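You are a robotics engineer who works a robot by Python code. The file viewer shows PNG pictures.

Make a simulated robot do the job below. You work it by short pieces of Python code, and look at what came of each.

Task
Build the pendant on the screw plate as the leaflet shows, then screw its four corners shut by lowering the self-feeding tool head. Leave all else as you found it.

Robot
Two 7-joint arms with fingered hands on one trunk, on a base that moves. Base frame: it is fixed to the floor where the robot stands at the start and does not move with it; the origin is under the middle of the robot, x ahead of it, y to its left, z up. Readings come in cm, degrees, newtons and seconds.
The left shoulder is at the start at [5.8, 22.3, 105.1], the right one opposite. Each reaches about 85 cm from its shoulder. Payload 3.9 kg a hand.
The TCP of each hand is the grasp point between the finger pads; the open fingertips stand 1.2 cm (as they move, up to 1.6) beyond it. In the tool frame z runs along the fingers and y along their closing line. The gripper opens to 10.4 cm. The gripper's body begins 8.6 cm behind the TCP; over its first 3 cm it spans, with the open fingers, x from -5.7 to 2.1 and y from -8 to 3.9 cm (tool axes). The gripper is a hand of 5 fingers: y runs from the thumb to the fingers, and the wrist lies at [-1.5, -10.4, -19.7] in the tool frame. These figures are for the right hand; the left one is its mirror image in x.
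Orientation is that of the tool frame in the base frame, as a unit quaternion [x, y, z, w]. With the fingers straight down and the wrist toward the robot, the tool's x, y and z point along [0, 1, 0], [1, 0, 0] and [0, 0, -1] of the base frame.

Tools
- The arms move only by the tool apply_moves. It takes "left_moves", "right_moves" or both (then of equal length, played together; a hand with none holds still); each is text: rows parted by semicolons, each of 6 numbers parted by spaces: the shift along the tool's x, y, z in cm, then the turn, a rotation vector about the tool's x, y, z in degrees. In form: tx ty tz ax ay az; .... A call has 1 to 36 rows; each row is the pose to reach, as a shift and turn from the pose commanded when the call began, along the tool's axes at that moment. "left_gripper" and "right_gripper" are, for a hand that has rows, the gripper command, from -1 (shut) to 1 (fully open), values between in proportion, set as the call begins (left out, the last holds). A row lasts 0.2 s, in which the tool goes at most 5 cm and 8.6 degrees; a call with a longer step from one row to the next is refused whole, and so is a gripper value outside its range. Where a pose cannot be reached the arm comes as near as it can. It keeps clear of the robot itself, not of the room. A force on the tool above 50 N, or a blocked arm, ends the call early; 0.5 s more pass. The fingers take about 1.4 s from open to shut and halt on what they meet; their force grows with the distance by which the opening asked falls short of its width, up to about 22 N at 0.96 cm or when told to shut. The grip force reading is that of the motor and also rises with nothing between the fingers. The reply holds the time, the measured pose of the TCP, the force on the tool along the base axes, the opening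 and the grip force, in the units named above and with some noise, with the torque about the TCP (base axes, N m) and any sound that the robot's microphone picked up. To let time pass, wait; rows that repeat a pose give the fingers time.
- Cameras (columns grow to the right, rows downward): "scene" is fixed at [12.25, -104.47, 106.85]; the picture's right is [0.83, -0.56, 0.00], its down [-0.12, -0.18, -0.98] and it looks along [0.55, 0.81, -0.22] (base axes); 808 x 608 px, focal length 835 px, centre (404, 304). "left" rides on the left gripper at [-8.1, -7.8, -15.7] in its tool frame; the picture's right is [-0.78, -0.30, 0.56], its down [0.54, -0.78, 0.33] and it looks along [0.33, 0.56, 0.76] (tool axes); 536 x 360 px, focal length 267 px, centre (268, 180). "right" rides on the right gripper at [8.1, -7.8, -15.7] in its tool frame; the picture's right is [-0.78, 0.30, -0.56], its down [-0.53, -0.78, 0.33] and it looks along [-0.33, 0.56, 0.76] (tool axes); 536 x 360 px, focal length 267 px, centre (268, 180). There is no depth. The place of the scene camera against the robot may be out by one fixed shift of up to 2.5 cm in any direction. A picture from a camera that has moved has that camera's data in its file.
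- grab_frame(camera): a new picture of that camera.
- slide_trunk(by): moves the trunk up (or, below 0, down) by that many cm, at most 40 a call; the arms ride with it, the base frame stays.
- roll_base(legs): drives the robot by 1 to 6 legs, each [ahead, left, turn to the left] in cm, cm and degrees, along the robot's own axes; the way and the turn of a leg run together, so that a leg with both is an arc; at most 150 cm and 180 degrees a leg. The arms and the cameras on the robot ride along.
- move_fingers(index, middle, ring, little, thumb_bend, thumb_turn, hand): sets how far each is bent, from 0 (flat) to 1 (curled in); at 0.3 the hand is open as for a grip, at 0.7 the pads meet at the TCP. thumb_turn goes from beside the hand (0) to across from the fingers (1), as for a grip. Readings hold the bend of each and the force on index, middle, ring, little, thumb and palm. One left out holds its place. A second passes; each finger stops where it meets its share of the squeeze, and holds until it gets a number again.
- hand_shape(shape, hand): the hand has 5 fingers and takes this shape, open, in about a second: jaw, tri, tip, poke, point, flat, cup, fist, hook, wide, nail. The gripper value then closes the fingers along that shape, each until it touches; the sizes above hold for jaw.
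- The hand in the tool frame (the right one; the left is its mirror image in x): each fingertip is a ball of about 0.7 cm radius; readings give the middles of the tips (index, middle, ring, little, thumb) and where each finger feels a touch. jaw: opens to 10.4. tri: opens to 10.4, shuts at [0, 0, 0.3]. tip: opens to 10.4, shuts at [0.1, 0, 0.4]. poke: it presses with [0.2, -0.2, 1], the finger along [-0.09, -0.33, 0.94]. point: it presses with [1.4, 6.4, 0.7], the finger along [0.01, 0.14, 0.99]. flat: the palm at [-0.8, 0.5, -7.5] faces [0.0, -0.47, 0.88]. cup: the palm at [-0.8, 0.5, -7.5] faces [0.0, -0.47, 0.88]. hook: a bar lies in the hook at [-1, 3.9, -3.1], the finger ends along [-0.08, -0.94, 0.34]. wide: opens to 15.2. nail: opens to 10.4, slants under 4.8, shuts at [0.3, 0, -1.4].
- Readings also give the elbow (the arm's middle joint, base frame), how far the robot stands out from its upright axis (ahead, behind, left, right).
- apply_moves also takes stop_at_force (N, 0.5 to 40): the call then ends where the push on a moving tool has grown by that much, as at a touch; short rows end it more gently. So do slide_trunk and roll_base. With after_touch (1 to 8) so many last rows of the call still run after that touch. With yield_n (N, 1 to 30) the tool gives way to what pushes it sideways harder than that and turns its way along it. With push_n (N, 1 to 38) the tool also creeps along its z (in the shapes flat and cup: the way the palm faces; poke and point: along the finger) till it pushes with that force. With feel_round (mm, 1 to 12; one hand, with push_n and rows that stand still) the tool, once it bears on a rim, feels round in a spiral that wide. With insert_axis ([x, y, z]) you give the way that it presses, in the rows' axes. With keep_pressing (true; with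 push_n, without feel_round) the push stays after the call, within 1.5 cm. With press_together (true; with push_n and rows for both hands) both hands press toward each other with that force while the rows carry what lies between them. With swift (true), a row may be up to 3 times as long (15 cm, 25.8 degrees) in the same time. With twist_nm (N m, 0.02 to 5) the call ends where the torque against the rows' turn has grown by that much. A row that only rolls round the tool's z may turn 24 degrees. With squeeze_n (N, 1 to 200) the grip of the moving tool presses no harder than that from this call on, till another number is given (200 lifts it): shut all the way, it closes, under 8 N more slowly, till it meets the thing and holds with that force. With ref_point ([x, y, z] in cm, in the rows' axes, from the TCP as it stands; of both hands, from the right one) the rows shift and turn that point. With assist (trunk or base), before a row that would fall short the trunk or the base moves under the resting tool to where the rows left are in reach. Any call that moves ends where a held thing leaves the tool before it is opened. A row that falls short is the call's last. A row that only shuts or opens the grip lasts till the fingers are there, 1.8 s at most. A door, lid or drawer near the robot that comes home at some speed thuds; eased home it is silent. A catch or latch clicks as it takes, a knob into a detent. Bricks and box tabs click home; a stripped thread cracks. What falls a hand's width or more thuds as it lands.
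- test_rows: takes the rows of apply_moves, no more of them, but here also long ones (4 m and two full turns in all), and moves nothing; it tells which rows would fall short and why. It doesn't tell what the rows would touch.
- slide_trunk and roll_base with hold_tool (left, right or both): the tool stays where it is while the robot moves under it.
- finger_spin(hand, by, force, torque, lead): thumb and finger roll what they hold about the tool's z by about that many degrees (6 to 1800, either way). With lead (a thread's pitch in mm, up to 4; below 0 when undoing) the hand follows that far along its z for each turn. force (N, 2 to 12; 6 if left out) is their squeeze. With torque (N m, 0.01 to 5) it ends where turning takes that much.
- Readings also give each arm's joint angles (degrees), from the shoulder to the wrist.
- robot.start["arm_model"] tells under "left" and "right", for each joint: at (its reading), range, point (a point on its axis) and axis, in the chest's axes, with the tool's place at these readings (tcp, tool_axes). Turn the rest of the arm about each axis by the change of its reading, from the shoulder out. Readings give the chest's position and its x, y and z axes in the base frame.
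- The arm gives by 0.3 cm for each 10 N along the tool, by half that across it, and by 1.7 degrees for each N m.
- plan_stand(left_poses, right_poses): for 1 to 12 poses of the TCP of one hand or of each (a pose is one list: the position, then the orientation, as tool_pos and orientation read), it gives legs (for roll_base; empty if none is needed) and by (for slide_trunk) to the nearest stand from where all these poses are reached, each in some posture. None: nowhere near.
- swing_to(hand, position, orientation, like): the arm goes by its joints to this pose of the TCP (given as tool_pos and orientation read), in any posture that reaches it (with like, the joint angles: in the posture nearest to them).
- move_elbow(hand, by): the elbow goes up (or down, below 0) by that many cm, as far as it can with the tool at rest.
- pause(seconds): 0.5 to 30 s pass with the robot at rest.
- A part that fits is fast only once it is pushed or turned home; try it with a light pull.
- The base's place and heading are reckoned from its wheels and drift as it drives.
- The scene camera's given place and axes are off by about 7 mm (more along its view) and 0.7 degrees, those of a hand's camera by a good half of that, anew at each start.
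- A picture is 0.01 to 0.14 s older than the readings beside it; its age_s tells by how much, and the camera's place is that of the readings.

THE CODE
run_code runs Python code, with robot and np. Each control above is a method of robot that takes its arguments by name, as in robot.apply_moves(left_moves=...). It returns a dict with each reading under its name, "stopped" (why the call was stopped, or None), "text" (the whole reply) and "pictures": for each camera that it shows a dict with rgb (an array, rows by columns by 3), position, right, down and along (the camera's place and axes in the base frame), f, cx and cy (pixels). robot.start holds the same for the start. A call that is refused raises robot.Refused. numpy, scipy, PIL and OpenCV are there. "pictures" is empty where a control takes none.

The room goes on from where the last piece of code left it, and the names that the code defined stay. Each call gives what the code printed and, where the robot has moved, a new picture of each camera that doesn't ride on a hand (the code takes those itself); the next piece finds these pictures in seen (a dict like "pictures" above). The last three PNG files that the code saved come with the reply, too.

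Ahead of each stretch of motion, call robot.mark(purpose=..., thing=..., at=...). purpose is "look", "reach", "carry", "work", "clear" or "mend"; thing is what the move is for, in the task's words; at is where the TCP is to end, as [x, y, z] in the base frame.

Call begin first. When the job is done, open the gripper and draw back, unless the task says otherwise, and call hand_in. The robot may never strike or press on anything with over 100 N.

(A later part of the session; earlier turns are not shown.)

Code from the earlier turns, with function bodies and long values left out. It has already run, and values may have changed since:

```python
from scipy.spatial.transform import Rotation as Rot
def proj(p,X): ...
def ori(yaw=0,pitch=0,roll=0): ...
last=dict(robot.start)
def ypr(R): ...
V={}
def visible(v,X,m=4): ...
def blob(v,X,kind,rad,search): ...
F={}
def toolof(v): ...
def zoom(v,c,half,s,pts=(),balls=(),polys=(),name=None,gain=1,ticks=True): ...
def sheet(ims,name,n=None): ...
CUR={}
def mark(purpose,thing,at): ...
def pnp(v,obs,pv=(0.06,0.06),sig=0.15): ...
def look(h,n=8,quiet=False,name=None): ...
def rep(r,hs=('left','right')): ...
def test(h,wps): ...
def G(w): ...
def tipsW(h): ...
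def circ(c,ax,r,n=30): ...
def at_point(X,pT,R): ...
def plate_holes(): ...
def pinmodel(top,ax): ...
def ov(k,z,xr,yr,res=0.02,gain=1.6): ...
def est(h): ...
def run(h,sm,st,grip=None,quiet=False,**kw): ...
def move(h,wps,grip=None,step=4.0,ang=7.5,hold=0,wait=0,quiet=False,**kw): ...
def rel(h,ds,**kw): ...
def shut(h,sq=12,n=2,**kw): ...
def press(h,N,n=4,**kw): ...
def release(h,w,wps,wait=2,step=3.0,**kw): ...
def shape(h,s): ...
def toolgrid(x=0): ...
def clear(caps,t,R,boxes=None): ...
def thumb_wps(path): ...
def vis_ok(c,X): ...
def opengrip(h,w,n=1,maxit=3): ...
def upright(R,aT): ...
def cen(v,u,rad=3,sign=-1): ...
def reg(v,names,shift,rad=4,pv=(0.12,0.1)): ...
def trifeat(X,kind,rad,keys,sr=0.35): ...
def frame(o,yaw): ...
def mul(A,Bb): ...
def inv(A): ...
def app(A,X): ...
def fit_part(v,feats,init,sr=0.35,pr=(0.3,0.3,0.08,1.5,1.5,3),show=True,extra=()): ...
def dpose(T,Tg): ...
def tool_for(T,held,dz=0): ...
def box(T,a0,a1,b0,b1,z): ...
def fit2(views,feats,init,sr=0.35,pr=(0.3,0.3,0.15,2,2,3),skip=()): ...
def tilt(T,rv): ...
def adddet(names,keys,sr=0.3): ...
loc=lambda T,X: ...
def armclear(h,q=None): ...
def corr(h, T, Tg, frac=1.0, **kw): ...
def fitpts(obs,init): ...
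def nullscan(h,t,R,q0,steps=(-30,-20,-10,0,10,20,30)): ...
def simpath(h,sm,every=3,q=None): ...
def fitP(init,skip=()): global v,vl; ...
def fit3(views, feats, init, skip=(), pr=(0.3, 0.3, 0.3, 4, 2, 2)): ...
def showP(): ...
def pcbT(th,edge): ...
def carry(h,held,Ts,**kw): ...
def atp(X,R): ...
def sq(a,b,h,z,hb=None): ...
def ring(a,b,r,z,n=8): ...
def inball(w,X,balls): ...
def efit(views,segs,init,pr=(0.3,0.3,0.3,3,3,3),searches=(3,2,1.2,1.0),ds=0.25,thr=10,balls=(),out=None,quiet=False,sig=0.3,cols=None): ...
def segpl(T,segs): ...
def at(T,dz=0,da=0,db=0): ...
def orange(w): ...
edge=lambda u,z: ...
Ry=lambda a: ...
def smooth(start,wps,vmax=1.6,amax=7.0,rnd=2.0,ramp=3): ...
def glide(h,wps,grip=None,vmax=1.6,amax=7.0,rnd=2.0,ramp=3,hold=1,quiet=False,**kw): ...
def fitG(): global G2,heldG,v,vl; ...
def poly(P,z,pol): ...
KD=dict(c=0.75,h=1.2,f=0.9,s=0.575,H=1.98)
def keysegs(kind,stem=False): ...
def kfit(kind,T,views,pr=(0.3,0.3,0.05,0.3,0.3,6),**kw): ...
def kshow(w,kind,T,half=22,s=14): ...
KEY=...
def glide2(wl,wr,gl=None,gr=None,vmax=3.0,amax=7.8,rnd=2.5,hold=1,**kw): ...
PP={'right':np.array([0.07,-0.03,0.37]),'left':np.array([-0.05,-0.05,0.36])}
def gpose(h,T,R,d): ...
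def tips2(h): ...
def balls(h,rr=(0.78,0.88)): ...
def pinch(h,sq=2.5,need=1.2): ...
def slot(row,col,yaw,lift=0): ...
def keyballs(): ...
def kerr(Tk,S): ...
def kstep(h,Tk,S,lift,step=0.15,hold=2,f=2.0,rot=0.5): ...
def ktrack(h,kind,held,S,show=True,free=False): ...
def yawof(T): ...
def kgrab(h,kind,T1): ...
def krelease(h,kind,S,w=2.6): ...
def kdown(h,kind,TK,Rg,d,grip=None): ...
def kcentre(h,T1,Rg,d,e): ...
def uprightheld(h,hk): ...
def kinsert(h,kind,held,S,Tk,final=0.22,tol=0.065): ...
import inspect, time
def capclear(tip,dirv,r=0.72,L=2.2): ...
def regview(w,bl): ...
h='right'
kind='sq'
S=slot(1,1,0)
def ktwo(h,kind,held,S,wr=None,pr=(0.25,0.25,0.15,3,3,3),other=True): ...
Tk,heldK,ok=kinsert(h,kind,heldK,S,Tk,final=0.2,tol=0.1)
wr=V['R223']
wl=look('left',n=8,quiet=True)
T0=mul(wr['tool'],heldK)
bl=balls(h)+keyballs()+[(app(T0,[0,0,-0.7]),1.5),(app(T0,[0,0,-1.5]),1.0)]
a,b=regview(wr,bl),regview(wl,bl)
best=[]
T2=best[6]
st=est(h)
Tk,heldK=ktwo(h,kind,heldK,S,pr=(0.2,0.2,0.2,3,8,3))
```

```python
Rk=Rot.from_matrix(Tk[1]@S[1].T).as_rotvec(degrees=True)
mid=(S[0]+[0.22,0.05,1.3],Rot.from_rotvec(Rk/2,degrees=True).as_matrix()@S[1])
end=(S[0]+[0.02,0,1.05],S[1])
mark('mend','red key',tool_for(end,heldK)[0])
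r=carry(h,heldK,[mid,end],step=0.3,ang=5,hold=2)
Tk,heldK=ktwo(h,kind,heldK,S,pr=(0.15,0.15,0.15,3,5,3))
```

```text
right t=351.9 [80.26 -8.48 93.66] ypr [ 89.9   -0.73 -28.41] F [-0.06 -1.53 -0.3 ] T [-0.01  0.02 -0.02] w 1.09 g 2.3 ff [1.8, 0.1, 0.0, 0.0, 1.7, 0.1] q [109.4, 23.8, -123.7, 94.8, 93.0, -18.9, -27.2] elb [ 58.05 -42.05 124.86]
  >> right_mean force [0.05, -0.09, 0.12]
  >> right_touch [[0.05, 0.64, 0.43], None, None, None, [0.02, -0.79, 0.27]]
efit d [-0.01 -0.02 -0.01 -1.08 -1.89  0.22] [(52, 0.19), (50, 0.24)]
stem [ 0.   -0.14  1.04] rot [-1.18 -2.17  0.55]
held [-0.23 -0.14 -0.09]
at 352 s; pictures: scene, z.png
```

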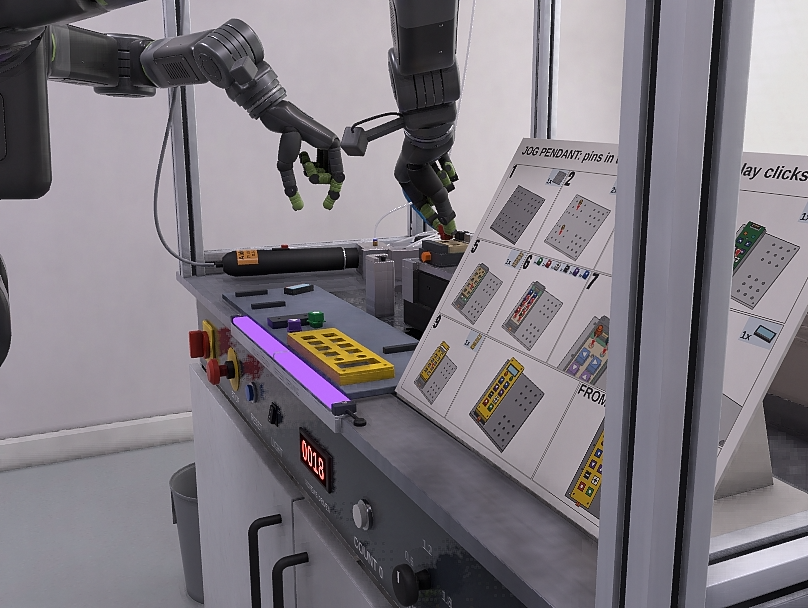

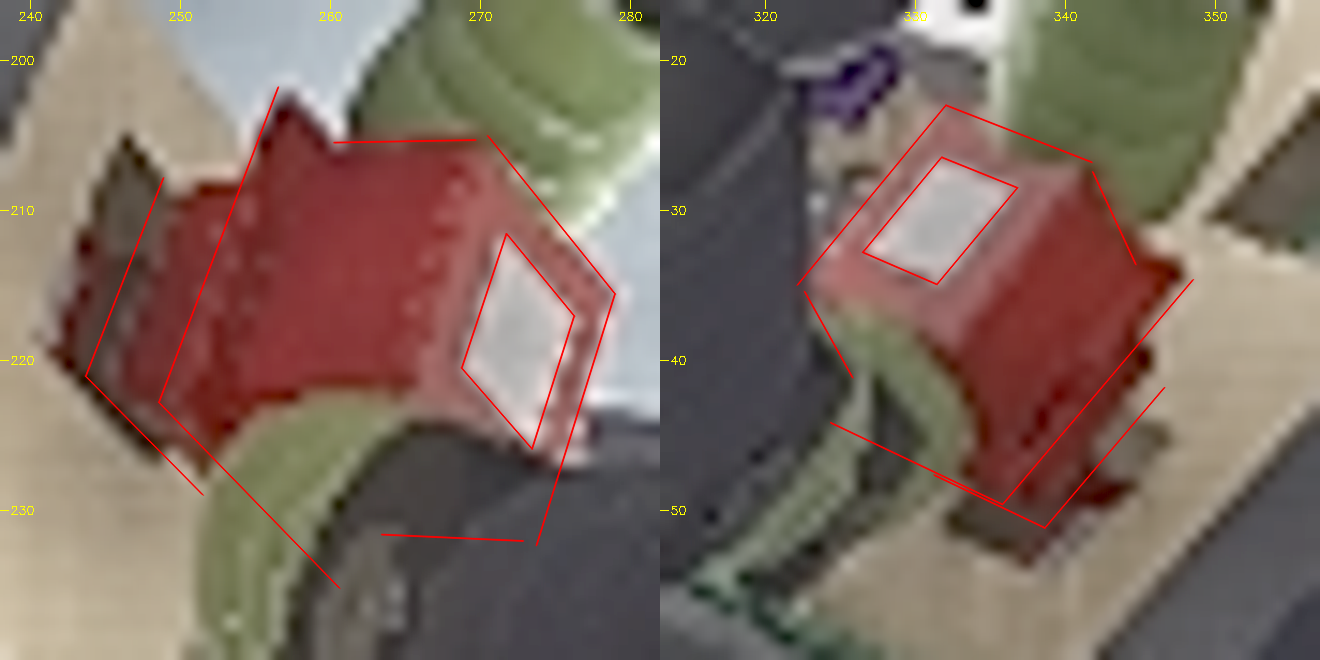

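```python
mark('carry','red key',CUR[h][0]-[0,0,0.8])
kstep(h,Tk,S,0.8,step=0.15,f=3)
Tk,heldK=ktwo(h,kind,heldK,S,pr=(0.1,0.1,0.1,2,2,2))
```

```text
right t=353.1 [80.26 -8.39 93.47] ypr [ 89.91  -0.74 -28.27] F [-0.48 -0.18 -1.1 ] T [-0.02  0.05  0.01] w 1.09 g 2.8 ff [2.0, 0.0, 0.0, 0.0, 1.8, 0.0] q [109.3, 23.5, -123.8, 94.6, 92.6, -18.8, -26.7] elb [ 58.07 -41.77 124.87]
  >> right_mean force [-0.13, -0.18, 0.44]
  >> right_touch [[0.02, 0.82, 0.39], None, None, None, [0.13, -0.82, 0.27]]
efit d [ 0.    0.   -0.   -0.44 -0.23 -0.6 ] [(54, 0.17), (51, 0.26)]
stem [-0.01 -0.01  0.89] rot [-1.7  -2.27 -0.02]
held [-0.23 -0.14 -0.09]
at 353 s; pictures: scene, z.png
```

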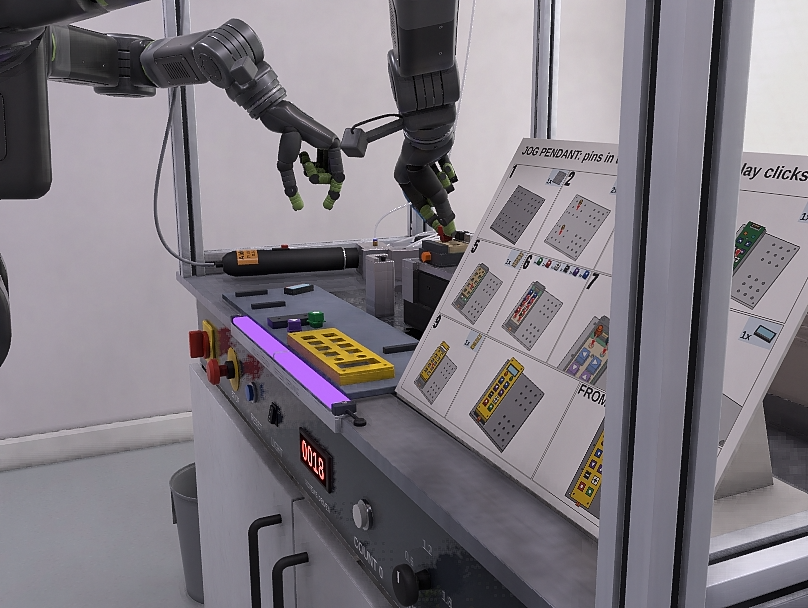

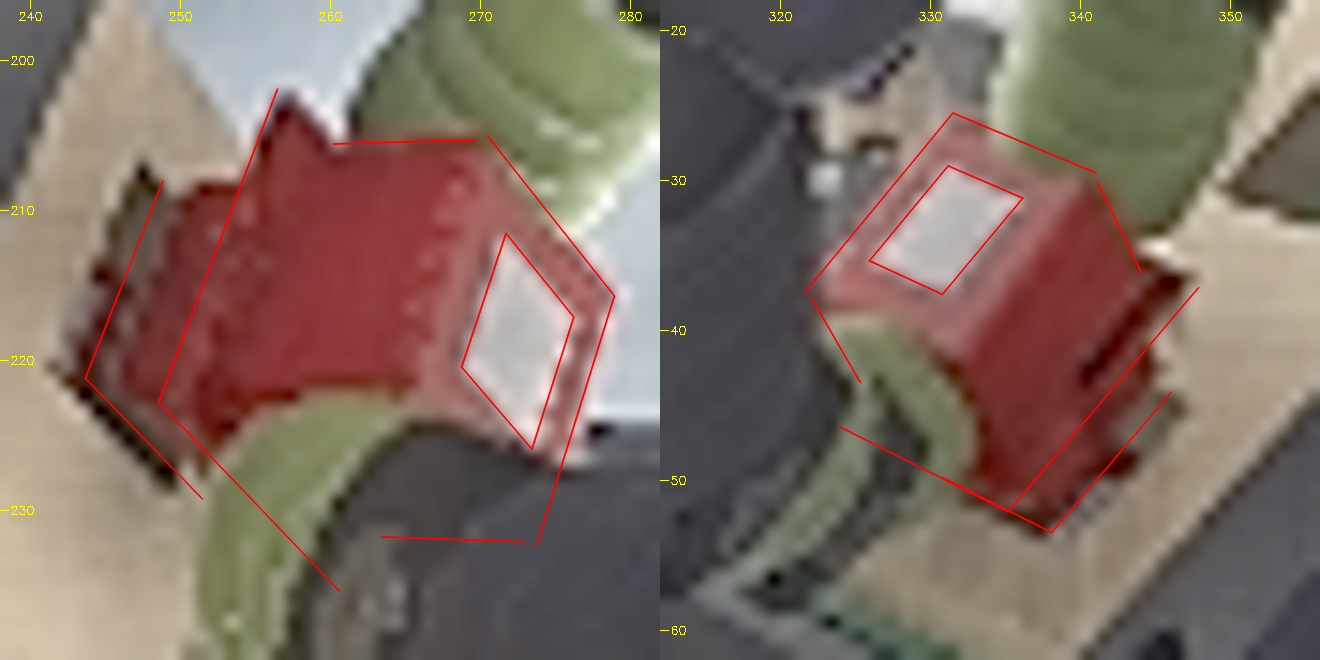

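```python
wr=look('right',n=12,quiet=True);wl=look('left',n=12,quiet=True)
T0=Tk;bl=balls(h)+keyballs()+[(app(T0,[0,0,-0.7]),1.5),(app(T0,[0,0,-1.5]),1.0)]
a,b=regview(wr,bl),regview(wl,bl)
def stempl(T,s=0.575,H=1.86): 
    out=[[app(T,p) for p in [(-s,-s,-H),(s,-s,-H),(s,s,-H),(-s,s,-H),(-s,-s,-H)]]]
    for x,y in ((-s,-s),(-s,s),(s,-s),(s,s)): out.append([app(T,(x,y,-H)),app(T,(x,y,-1.3))])
    return out
hole=[app(S,p) for p in [(-.625,-.625,-1.24),(.625,-.625,-1.24),(.625,.625,-1.24),(-.625,.625,-1.24)]]
sheet([zoom(v,proj(v,app(Tk,[0,0,-1.6])),14,22,gain=2.0,polys=pl) for pl in ([],stempl(Tk)+[hole]) for v in (a,b)],'z.png',2)
print(KD)
```

```text
{'c': 0.725, 'h': 1.17, 'f': 0.89, 's': 0.575, 'H': 1.98}
at 353 s; pictures: z.png
```

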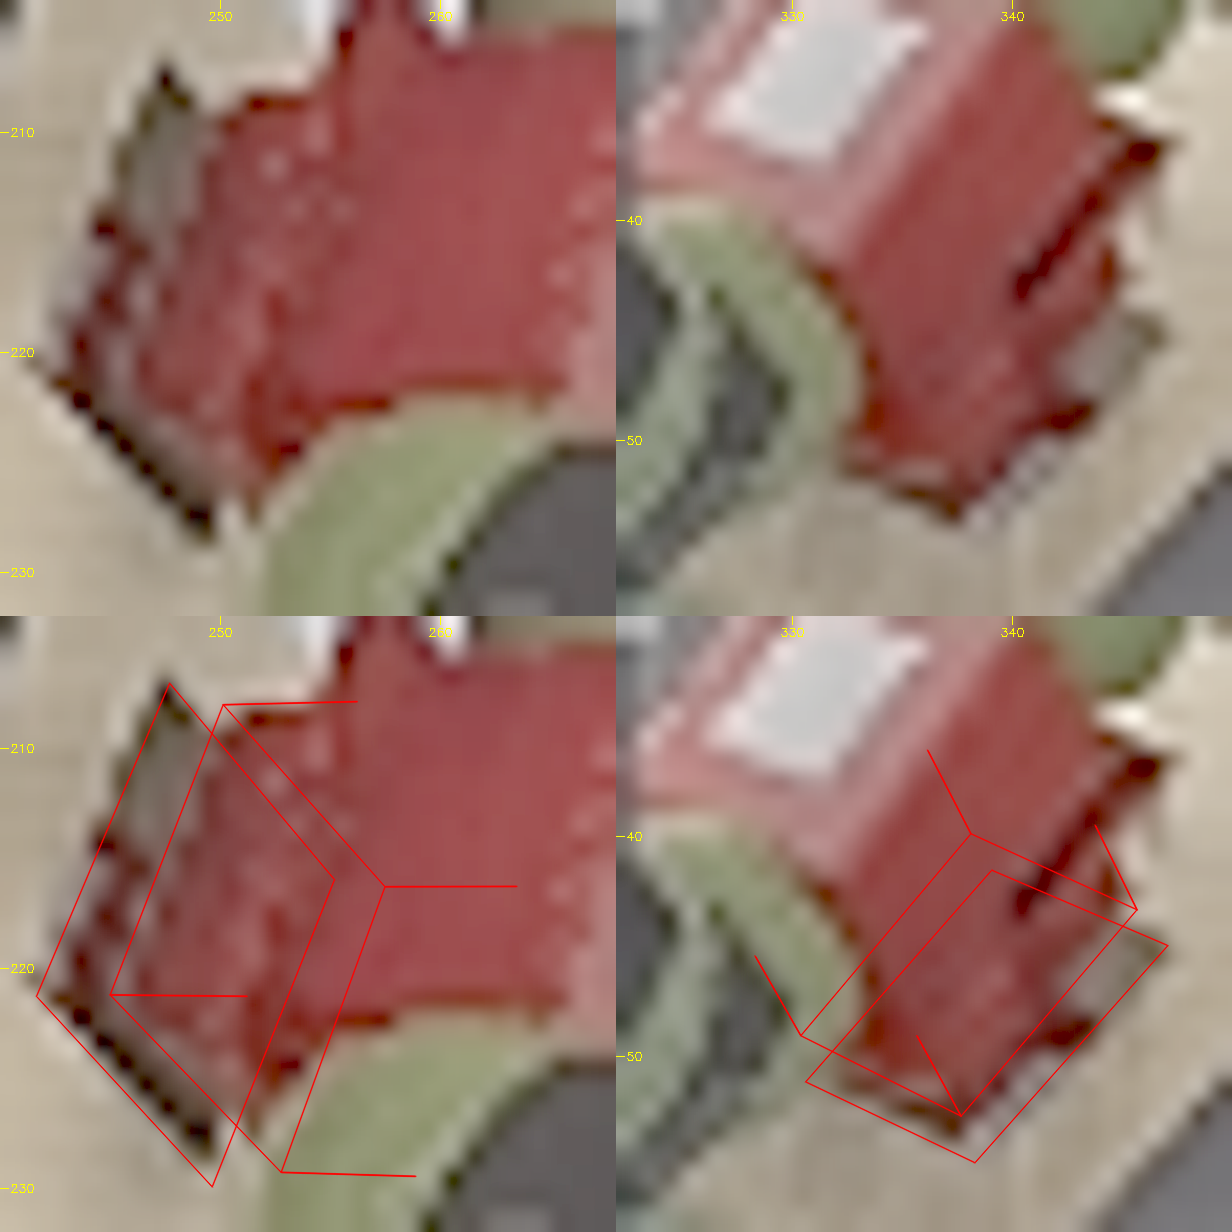

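```python
S2=(S[0]+[-0.03,0,0],S[1])
CUR[h]=a['tool']
kstep(h,Tk,S2,0.48,step=0.15,f=3,hold=1)
Tk,hk=ktwo(h,kind,heldK,S,pr=(0.15,0.15,0.15,3,5,3))
```

```text
right t=354.3 [80.24 -8.44 93.  ] ypr [ 90.01  -0.75 -28.41] F [-0.29  0.56 -1.3 ] T [0.02 0.   0.03] w 1.1 g 2.3 ff [1.9, 0.0, 0.1, 0.0, 1.8, 0.0] q [109.0, 23.5, -124.2, 94.7, 91.6, -18.3, -25.9] elb [ 58.29 -41.91 124.9 ]
  >> right_touch [[0.03, 0.69, 0.45], None, None, None, [0.08, -0.83, 0.32]]
efit d [-0.17 -0.12  0.13 -1.18  0.06  1.25] [(55, 0.18), (57, 0.26)]
stem [-0.26 -0.19  0.58] rot [-2.83 -2.32  1.17]
held [-0.15 -0.26 -0.29]
at 354 s; pictures: scene, z.png
```

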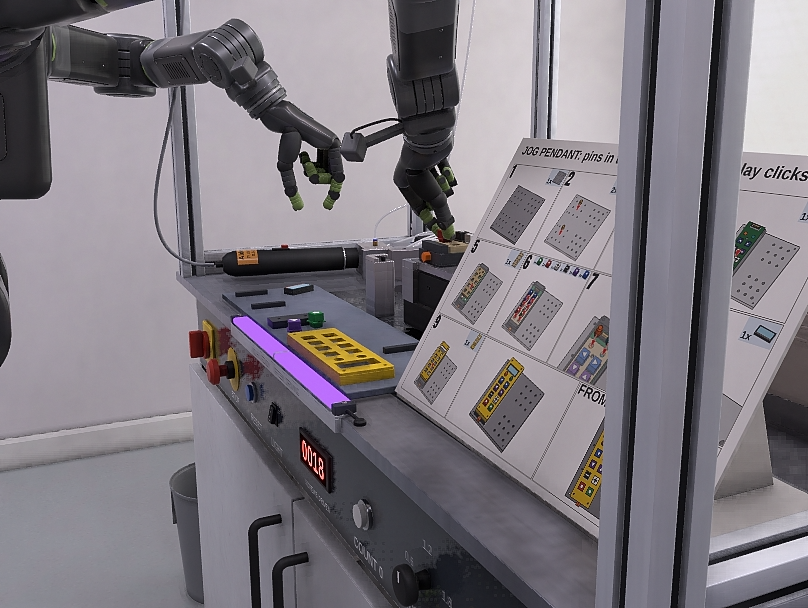

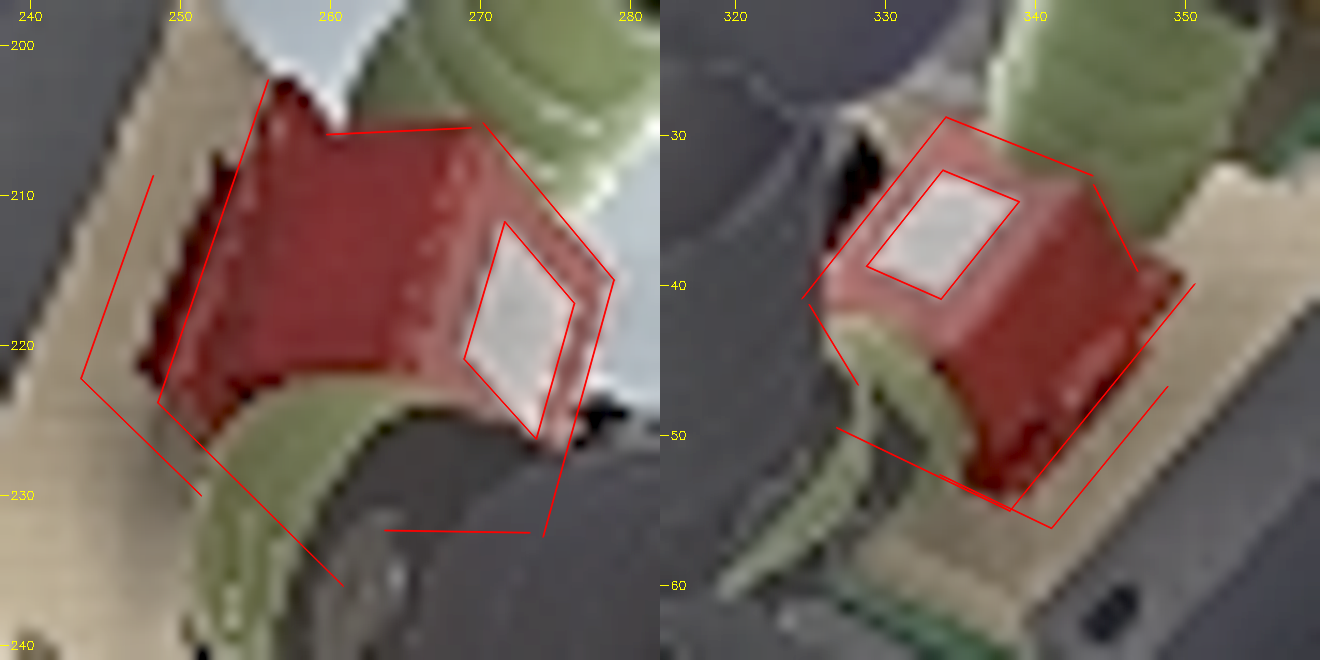

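```python
st=est(h);r=move(h,[(st[0]+[0.03,0.03,-0.27],st[1])],step=0.15,hold=1,stop_at_force=3)
mark('clear','red key',st[0]+[0,0,-0.27]);krelease(h,kind,S,w=2.3)
```

```text
right t=355.1 [80.24 -8.38 92.71] ypr [ 89.9   -0.73 -28.41] F [-0.49 -0.08 -0.3 ] T [ 0.    0.   -0.02] w 1.1 g 2.2 ff [1.8, 0.0, 0.0, 0.0, 1.9, 0.0] q [108.6, 23.2, -124.2, 94.3, 91.4, -18.2, -25.9] elb [ 58.18 -41.82 124.67]
  >> right_touch [[0.15, 0.7, 0.32], None, None, None, [0.11, -0.87, 0.3]]
open 356.6 2.33 0.0 [0.0, 0.0, 0.0, 0.1, 0.0, 0.0] [0.15, 1.77, 0.39] [0.04, -1.91, 0.2]
efit d [ 0.04 -0.07 -0.03 -0.97  0.74  0.24] [(63, 0.11)]
seat error [ 0.04 -0.07 -0.03 -0.97  0.74  0.24]
at 357 s; pictures: scene, z.png
```

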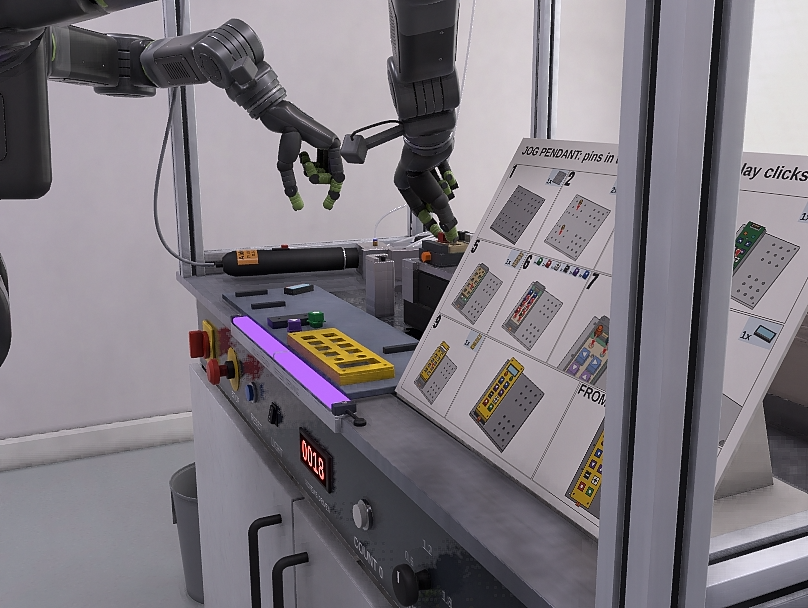

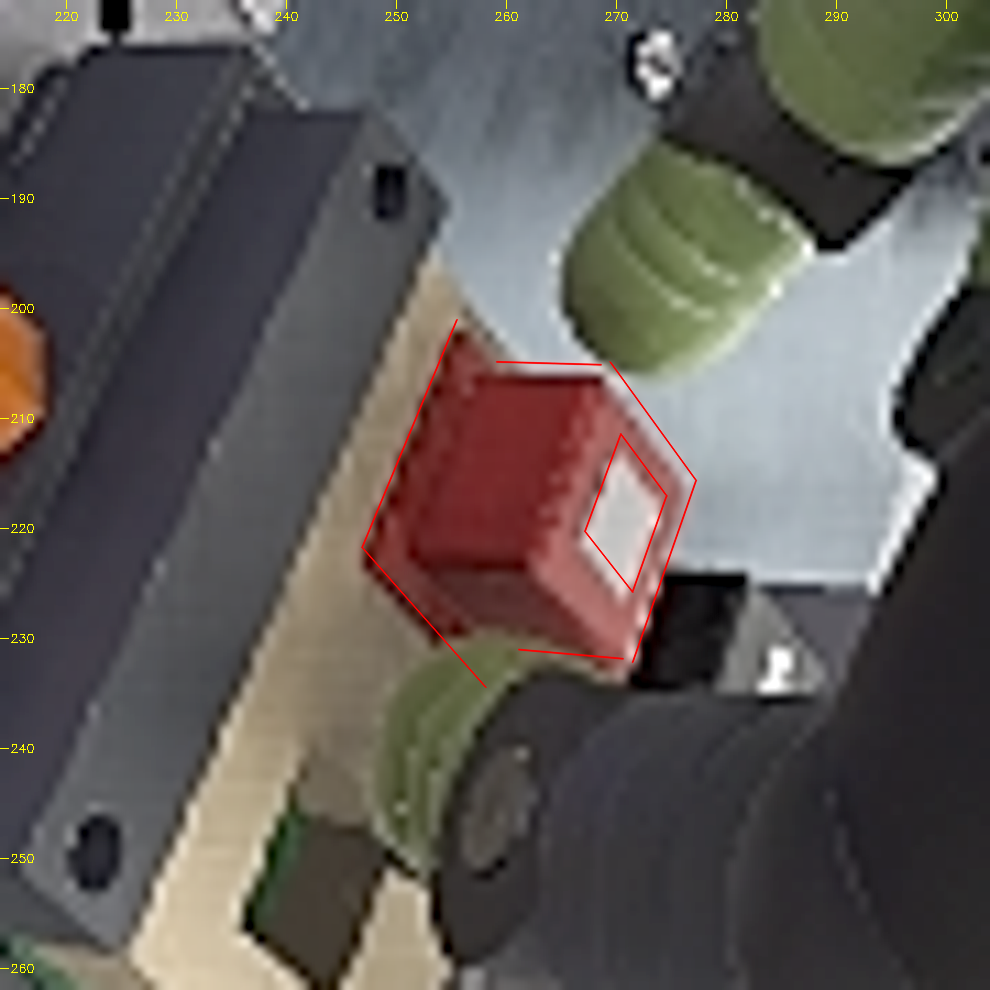

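```python
for k,v in last.items():
    if k.startswith('right') : print(k,v)
print(last['text'][:1500])
```

```text
right_tool_pos [77.85, -21.09, 92.7]
right_orientation [0.077, 0.967, -0.026, 0.243]
right_contact_force [-0.6, 0.9, 0.5]
right_ft_torque [-0.03, -0.02, 0.01]
right_grip_width 2.33
right_grasp_force 0.0
right_shape tip
right_bend [0.61, 0.93, 0.95, 0.97, 0.61, 1.0]
right_finger forces [0.0, 0.0, 0.0, 0.1, 0.0, 0.0]
right_fingertips [[0.15, 1.77, 0.39], [-0.88, -0.43, -4.72], [-2.45, -0.62, -5.6], [-3.58, -0.83, -6.14], [0.04, -1.91, 0.2]]
right_joint angles [108.6, 23.2, -124.2, 94.4, 91.3, -18.2, -25.7]
right_elbow [50.75, -50.58, 124.67]
right joints allow a turn about the tool's z of [0.0, 0.0]
right_mean force [-0.11, 0.08, -0.26]
right_touch [[0.15, 0.7, 0.32], None, None, None, [0.11, -0.87, 0.3]]
time: 356.6
left_tool_pos: [68.32, -3.76, 95.84]
left_orientation: [0.841, 0.541, 0.001, 0.0]
left_contact_force: [1.1, -0.1, 0.0]
left_mean force: [0.31, 0.25, -0.24]
left_ft_torque: [0.0, 0.01, -0.02]
left_grip_width: 2.69
left_grasp_force: 0.0
left_shape: tip
left_bend: [0.6, 0.93, 0.95, 0.96, 0.6, 1.0]
left_finger forces: [0.1, 0.1, 0.0, 0.0, 0.1, 0.0]
left_fingertips: [[0.0, 1.98, 0.43], [0.94, -0.32, -4.65], [2.58, -0.71, -5.49], [3.77, -0.81, -6.21], [-0.03, -2.06, 0.3]]
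left_joint angles: [86.9, 54.9, -87.1, 130.3, 53.5, -73.2, 64.6]
left_elbow: [54.26, 31.68, 115.3]
right_tool_pos: [77.85, -21.09, 92.7]
right_orientation: [0.077, 0.967, -0.026, 0.243]
right_contact_force: [-0.6, 0.9, 0.5]
right_mean force: [-0.11, 0.08, -0.26]
right_ft_torque: [-0.03, -0.02, 0.01]
right_grip_width: 2.33
right_grasp_force: 0.0
right_shape: tip
right_bend: [0.61, 0.93, 0.95, 0.97, 0.61, 1.0]
right_finger forces: [0.0, 0.0, 0.0, 0.1, 0.0, 0.0]
right_fingertips: [[0.15, 1.77, 0.39], [-0.88, -0.43, -4.72], [-2.45, -0.62, -5.6], [-3.58, -0.83, -6.14], [0.04, -1.91, 0.2]]
right_joint angles: [108.6, 23.2, -124.2, 94.4, 91.3, -18.2, -25.7]
right_elbow: [50.75, -50.58, 124.67]
right joints allow a turn about the tool's z of: [0.0, 0.0]
trunk travel left (down, up): [-28.7, 10.5]
robot x, y, heading: [24.63, -11.97, -9.2]
stands out: [57.4, 37.4, 54.5, 41.3]
chest position: [22.72, -11.83, 117.41]
chest axes: [[0.9866, -0.1577, -0.042], [0.1578, 0.9875, -0.0007], [0.0416, -0.0059, 0.9991]]
at 357 s; pictures: none, as the robot has not moved
```

```python
kind='ci';TK=KEY['G'][1];Rg=ori(100.5,0,-15);g=gpose(h,TK,Rg,0.15);st=est(h)
mark('reach','green key',g[0])
r=glide(h,[(st[0]+[-0.5,0,3.4],st[1]),([72,-7,95],ori(96,0,-20)),(g[0]+[1.0,-0.2,7],Rg),(g[0]+[0,0,2.2],Rg)],vmax=3.0,rnd=2.0,hold=2)
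w=look(h,n=6,quiet=True);T1=kfit(kind,TK,[w],pr=(0.3,0.3,0.01,0.1,0.1,4),balls=balls(h))
wl=look('left',n=6,quiet=True)
sheet([zoom(v,proj(v,app(T1,[0,0,-.6])),30,11,polys=segpl(T1,keysegs(kind)(v,T1)),gain=1.4) for v in (w,wl)],'z.png')
```

```text
right t=359.5 [63.71 -4.71 85.67] ypr [100.46  -0.05 -14.82] F [0.35 0.36 0.7 ] T [-0.01  0.01  0.04] w 2.3 g 0.1 ff [0.0, 0.1, 0.0, 0.1, 0.1, 0.0] q [101.4, 22.5, -124.3, 111.8, 74.8, -19.5, -8.0] elb [ 59.1  -40.99 120.97]
  >> right_mean force [0.18, 0.06, 0.2]
efit d [-0.06 -0.02  0.    0.    0.    0.18] [(63, 0.26)]
at 360 s; pictures: scene, z.png
```

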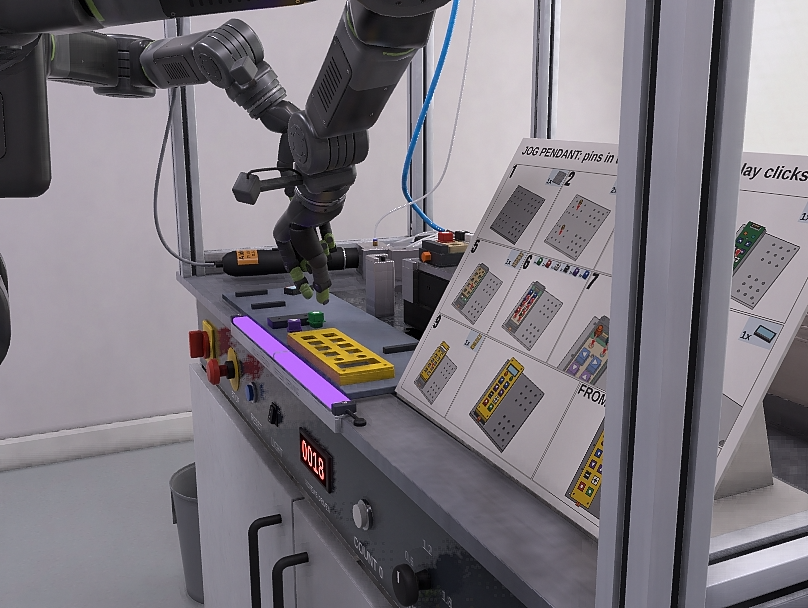

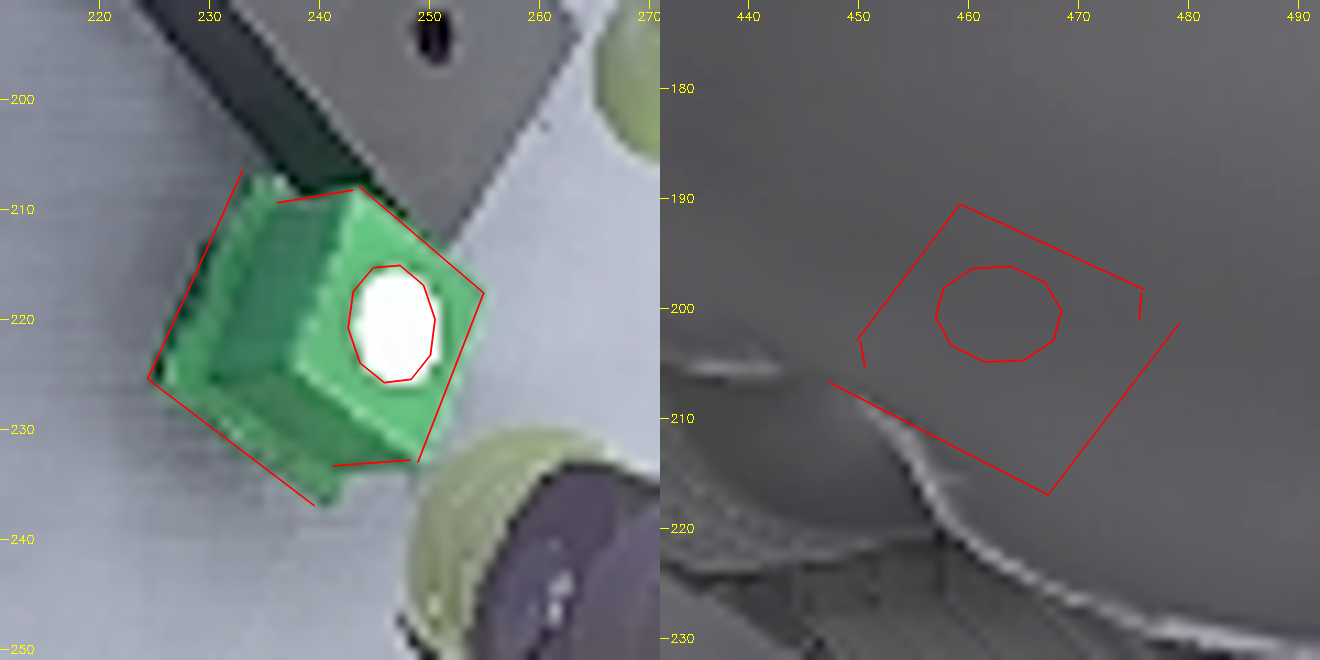

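```python
def kdown2(h,kind,TK,Rg,d,grip=None,f=2.0):
    g=gpose(h,TK,Rg,d);st=est(h);off=st[0]-CUR[h][0];Rc=Rg@CUR[h][1].T@st[1]
    r=move(h,[(g[0]+off+[0,0,1.0],Rc),(g[0]+off,Rc)],grip=grip,step=0.6,hold=2,stop_at_force=f)
    w=look(h,n=6,quiet=True);T1=kfit(kind,TK,[w],pr=(0.1,0.1,0.01,0.1,0.1,3),balls=balls(h),quiet=True)
    print('key moved',np.round(dpose(T1,TK),2),'pinch-key (world)',np.round(app(CUR[h],PP[h])-TK[0],2),'tips',np.round(tips2(h)-TK[0],2).tolist())
    zoom(w,proj(w,app(T1,[0,0,-.6])),35,14,polys=segpl(T1,keysegs(kind)(w,T1)),gain=1.4,name='z.png')
    return T1
T1=kdown2(h,kind,TK,Rg,0.15)
```

```text
STOPPED: stopped in row 7 (right hand): the force on the tool changed by as much as was asked; the commanded pose now lies on the row's line, as far along as the tool got
right t=361.6 [63.83 -4.77 83.36] ypr [100.46  -0.05 -14.82] F [-1.12 -0.59 -0.5 ] T [ 0.01  0.02 -0.03] w 2.32 g 0.2 ff [0.1, 0.1, 0.1, 0.0, 0.0, 0.0] q [97.7, 22.3, -124.3, 109.9, 70.6, -19.2, -6.9] elb [ 59.27 -41.12 119.28]
  >> right_mean force [-0.4, -0.15, 1.39]
  >> stopped in row 7 (right hand) the force on the tool changed by as much as was asked; the commanded pose now lies on the row's line, as far along as the tool got
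key moved [ 0.21 -0.05  0.    0.    0.   -0.37] pinch-key (world) [ 0.14 -0.1  -0.03] tips [[-0.17, 1.85, -0.07], [0.41, -1.97, 0.13]]
at 362 s; pictures: scene, z.png
```

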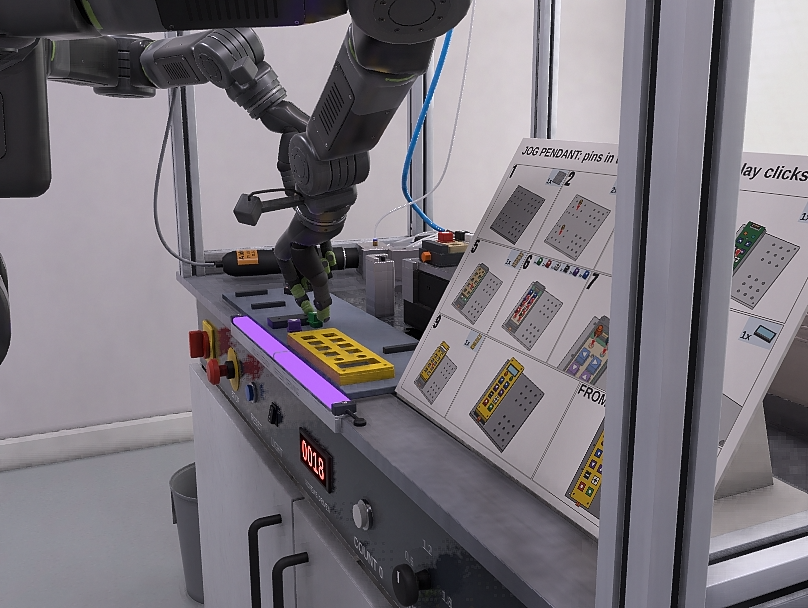

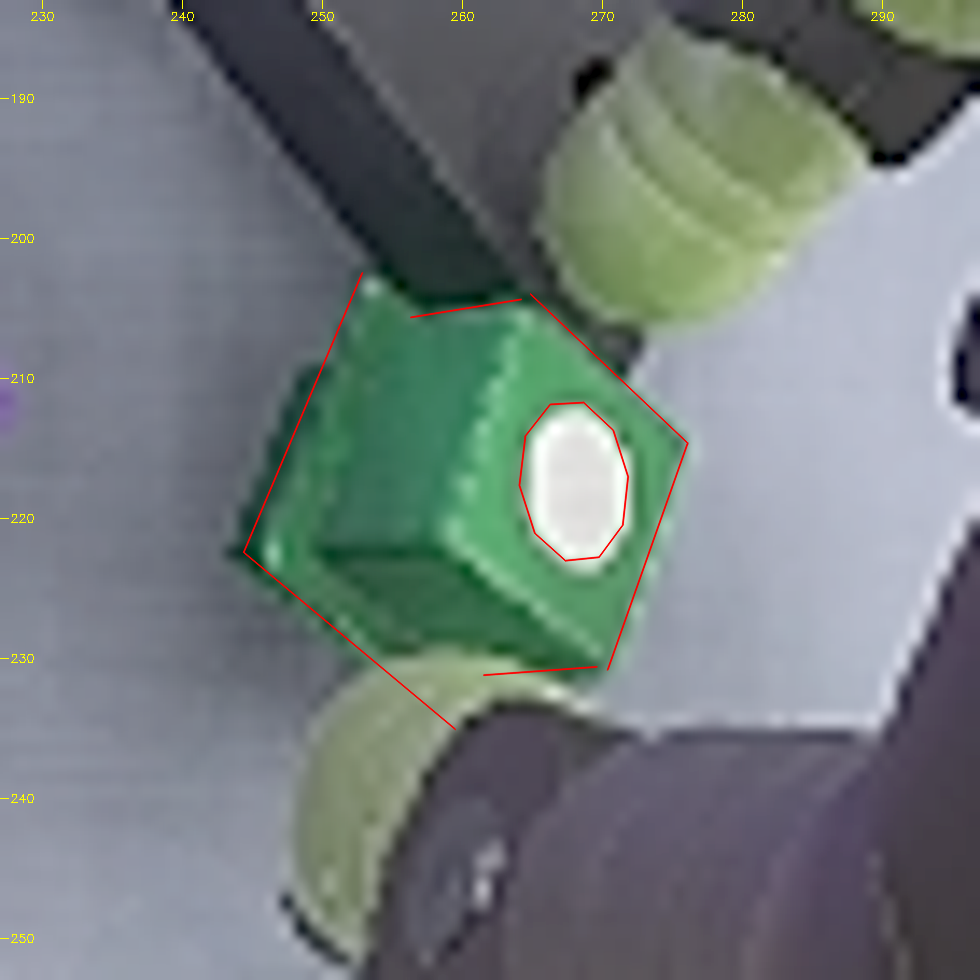

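```python
F['kG']['gone']=True
w=look(h,n=8,name='a.png')
print([n for n,f in F.items() if w['k'] in f['obs']])
zoom(w,proj(w,[62.5,-4.5,82.5]),60,8,pts=[F[n]['X'] for n in F if not F[n].get('gone')]+[TK[0]],polys=segpl(TK,keysegs(kind)(w,TK))+segpl(KEY['P'][1],keysegs('tri')(w,KEY['P'][1])),gain=1.4,name='z.png')
print(last['text'][:100]);print(last['right_mean force'],last['right_finger forces'])
```

```text
R239 n 0 med None d None tool [63.94 -4.83 83.47] [100.59  -0.13 -14.96] raw-tool [-0.1   0.07 -0.11]
[]
time: 361.6
left_tool_pos: [68.33, -3.76, 95.82]
left_orientation: [0.841, 0.541, 0.001, 0.0]
left_c
[-0.4, -0.15, 1.39] [0.1, 0.1, 0.1, 0.0, 0.0, 0.0]
at 362 s; pictures: a.png, z.png
```

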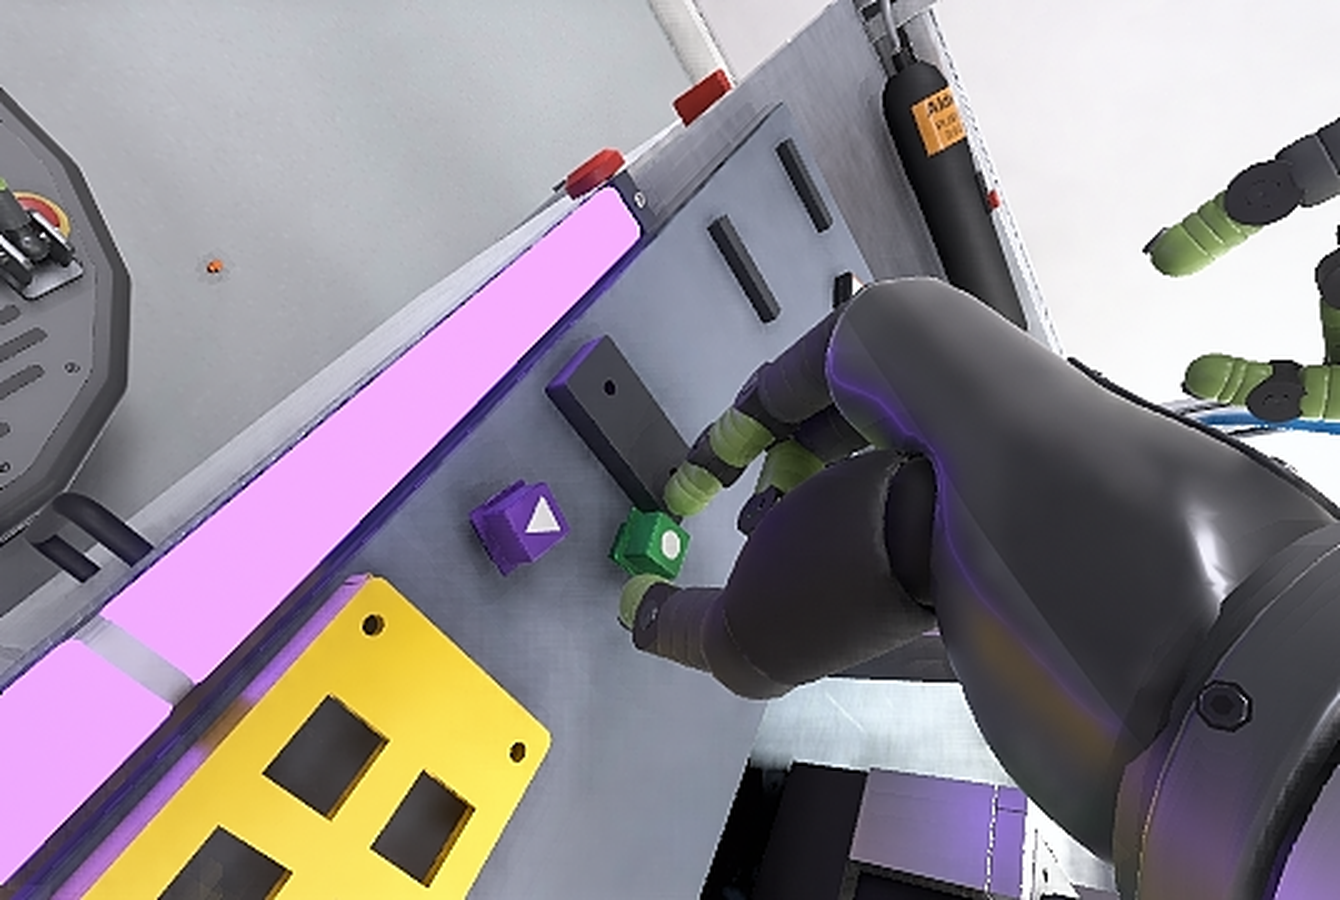

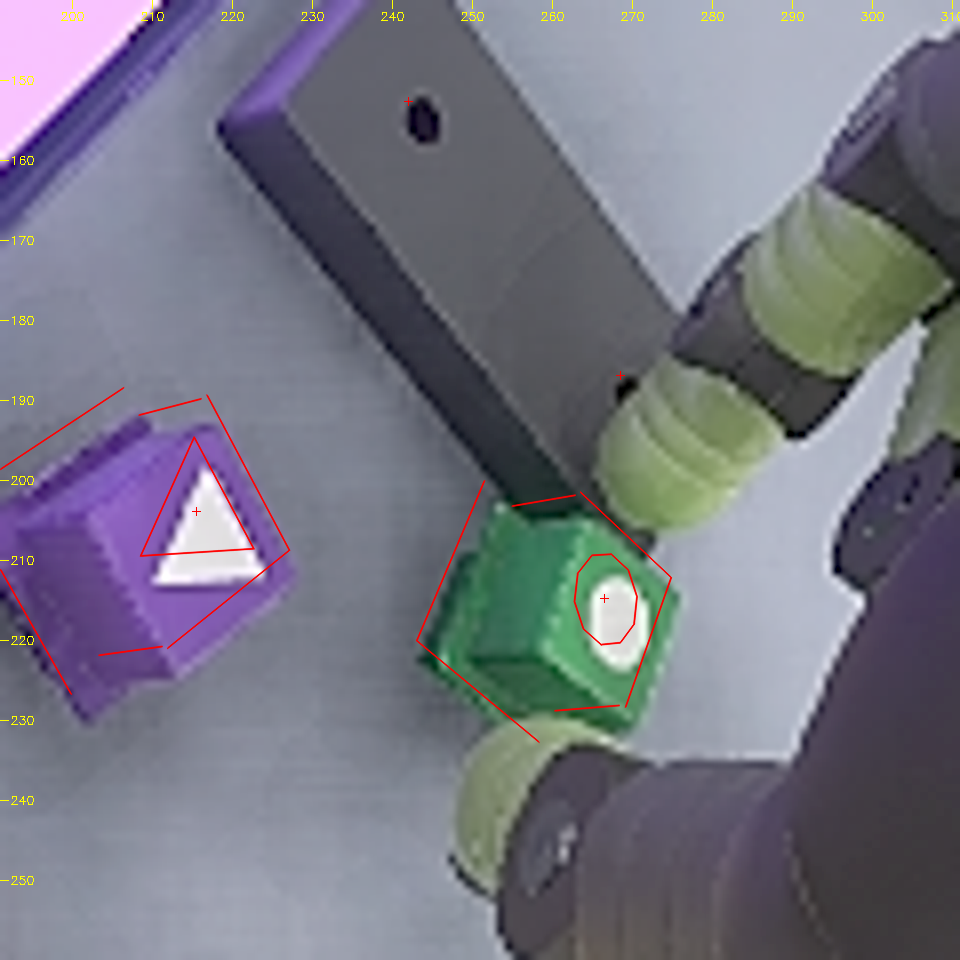

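```python
def relook(w,pairs):
    e=pnp(w,pairs);CUR[w['h']]=toolof(w);w['tool']=CUR[w['h']];print('res',np.round(e,2),'tool',w['tool'][0],ypr(w['tool'][1]))
relook(w,[(F['hB']['X'],np.array([243.8,155.0])),(TK[0],np.array([268.4,217.6])),(F['y2']['X'],np.array([373.5,624.5])/2.5),(F['y1']['X'],np.array([518,751.5])/2.5)])
ob={}
for n_,f in F.items():
    if (f.get('gone') and n_!='kG') or not visible(w,f['X'],6): continue
    o=blob(w,f['X'],f['kind'],f['rad'],0.3)
    if o is not None and np.linalg.norm(o-proj(w,f['X']))<1.5: ob[n_]=o
print(list(ob));relook(w,[(F[n]['X'],o) for n,o in ob.items()])
print(app(CUR[h],PP[h])-TK[0],tips2(h)-TK[0])
```

```text
res [0.14 0.11 0.33 0.05] tool [63.77 -4.7  83.34] [100.57  -0.11 -14.91]
['pa', 'y1', 'y2', 'kG', 'kP', 'hA', 'hB']
res [0.05 0.15 0.25 0.14 0.12 1.43 0.34] tool [63.76 -4.68 83.35] [100.55  -0.1  -14.89]
[-0.03  0.05 -0.15] [[-0.34  2.   -0.2 ]
 [ 0.23 -1.82  0.  ]]
at 362 s; pictures: none, as the robot has not moved
```

```python
src=inspect.getsource(look)
src=src.replace("for sr in (0.45,0.3):","for sr in (0.55,0.3):").replace("(4 if sr>0.4 else 1.2)","(7 if sr>0.4 else 1.2)").replace("np.linalg.norm(d-md)<1.3","np.linalg.norm(d-md)<(1.9 if sr>0.4 else 1.3)")
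exec(src)
st=est(h);ix=tips2(h)[0];Q=ori(100.5,3,-15)@ori(100.5,0,-15).T
off=st[0]-CUR[h][0]
r=move(h,[(ix+Q@(CUR[h][0]-ix)+off+[0,0,0.02],Q@st[1])],hold=1,ang=2)
r=pinch(h,2.5)
def kheld(h,kind,TK):
    w=look(h,n=6);ym=np.mean([last[h+'_touch'][i][1] for i in (0,4) if last[h+'_touch'][i]])
    hk=mul(inv(w['tool']),TK);print('before',hk[0],'touch mid y',ym)
    Ti=(TK[0]+(w['tool'][1]@[0,ym-0.04-hk[0][1],0])*[1,1,0],TK[1])
    T2=kfit(kind,Ti,[w],pr=(0.2,0.2,0.02,1.5,1.5,4),balls=balls(h),quiet=True);print('grab moved',np.round(dpose(T2,TK),2))
    hk=mul(inv(w['tool']),T2);print('held',hk[0],'ball depth',T2[0][2]-tips2(h)[:,2])
    zoom(w,proj(w,app(T2,[0,0,-.6])),35,14,polys=segpl(T2,keysegs(kind)(w,T2)),gain=1.4,name='z.png')
    return uprightheld(h,hk)
heldK=kheld(h,kind,TK)
```

```text
right t=362.5 [63.71 -4.77 83.19] ypr [100.53   3.06 -14.98] F [0.48 0.18 0.2 ] T [-0.01 -0.    0.03] w 2.33 g 0.2 ff [0.0, 0.0, 0.1, 0.0, 0.0, 0.0] q [96.6, 24.0, -124.5, 109.9, 70.7, -15.9, -8.5] elb [ 59.04 -42.1  118.43]
right t=363.7 [63.74 -4.81 83.19] ypr [100.53   3.06 -14.98] F [-0.97  0.35  0.8 ] T [0.01 0.03 0.02] w 1.38 g 2.6 ff [2.1, 0.0, 0.1, 0.0, 2.4, 0.1] q [96.6, 24.0, -124.5, 109.9, 70.8, -15.9, -8.6] elb [ 59.04 -42.1  118.43]
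  >> right_mean force [-0.29, 0.14, 1.26]
  >> right_touch [[0.01, 0.71, 0.42], None, None, None, [0.12, -0.8, 0.28]]
[[0.06, 1.19, 0.38], [-0.84, -0.32, -4.99], [-2.46, -0.71, -5.79], [-3.66, -0.81, -6.36], [0.03, -1.49, 0.3]]
R240 n 6 med 0.2 d [-0.17  0.14 -0.11  0.   -0.01  0.08] tool [63.79 -4.75 83.28] [100.42   3.03 -15.05] raw-tool [-0.05 -0.06 -0.09]
before [-0.06 -0.02  0.16] touch mid y -0.04500000000000004
grab moved [ 0.08 -0.09  0.    0.38  0.76  2.26]
held [-0.13 -0.11  0.17] ball depth [0.18 0.24]
at 364 s; pictures: scene, z.png
```

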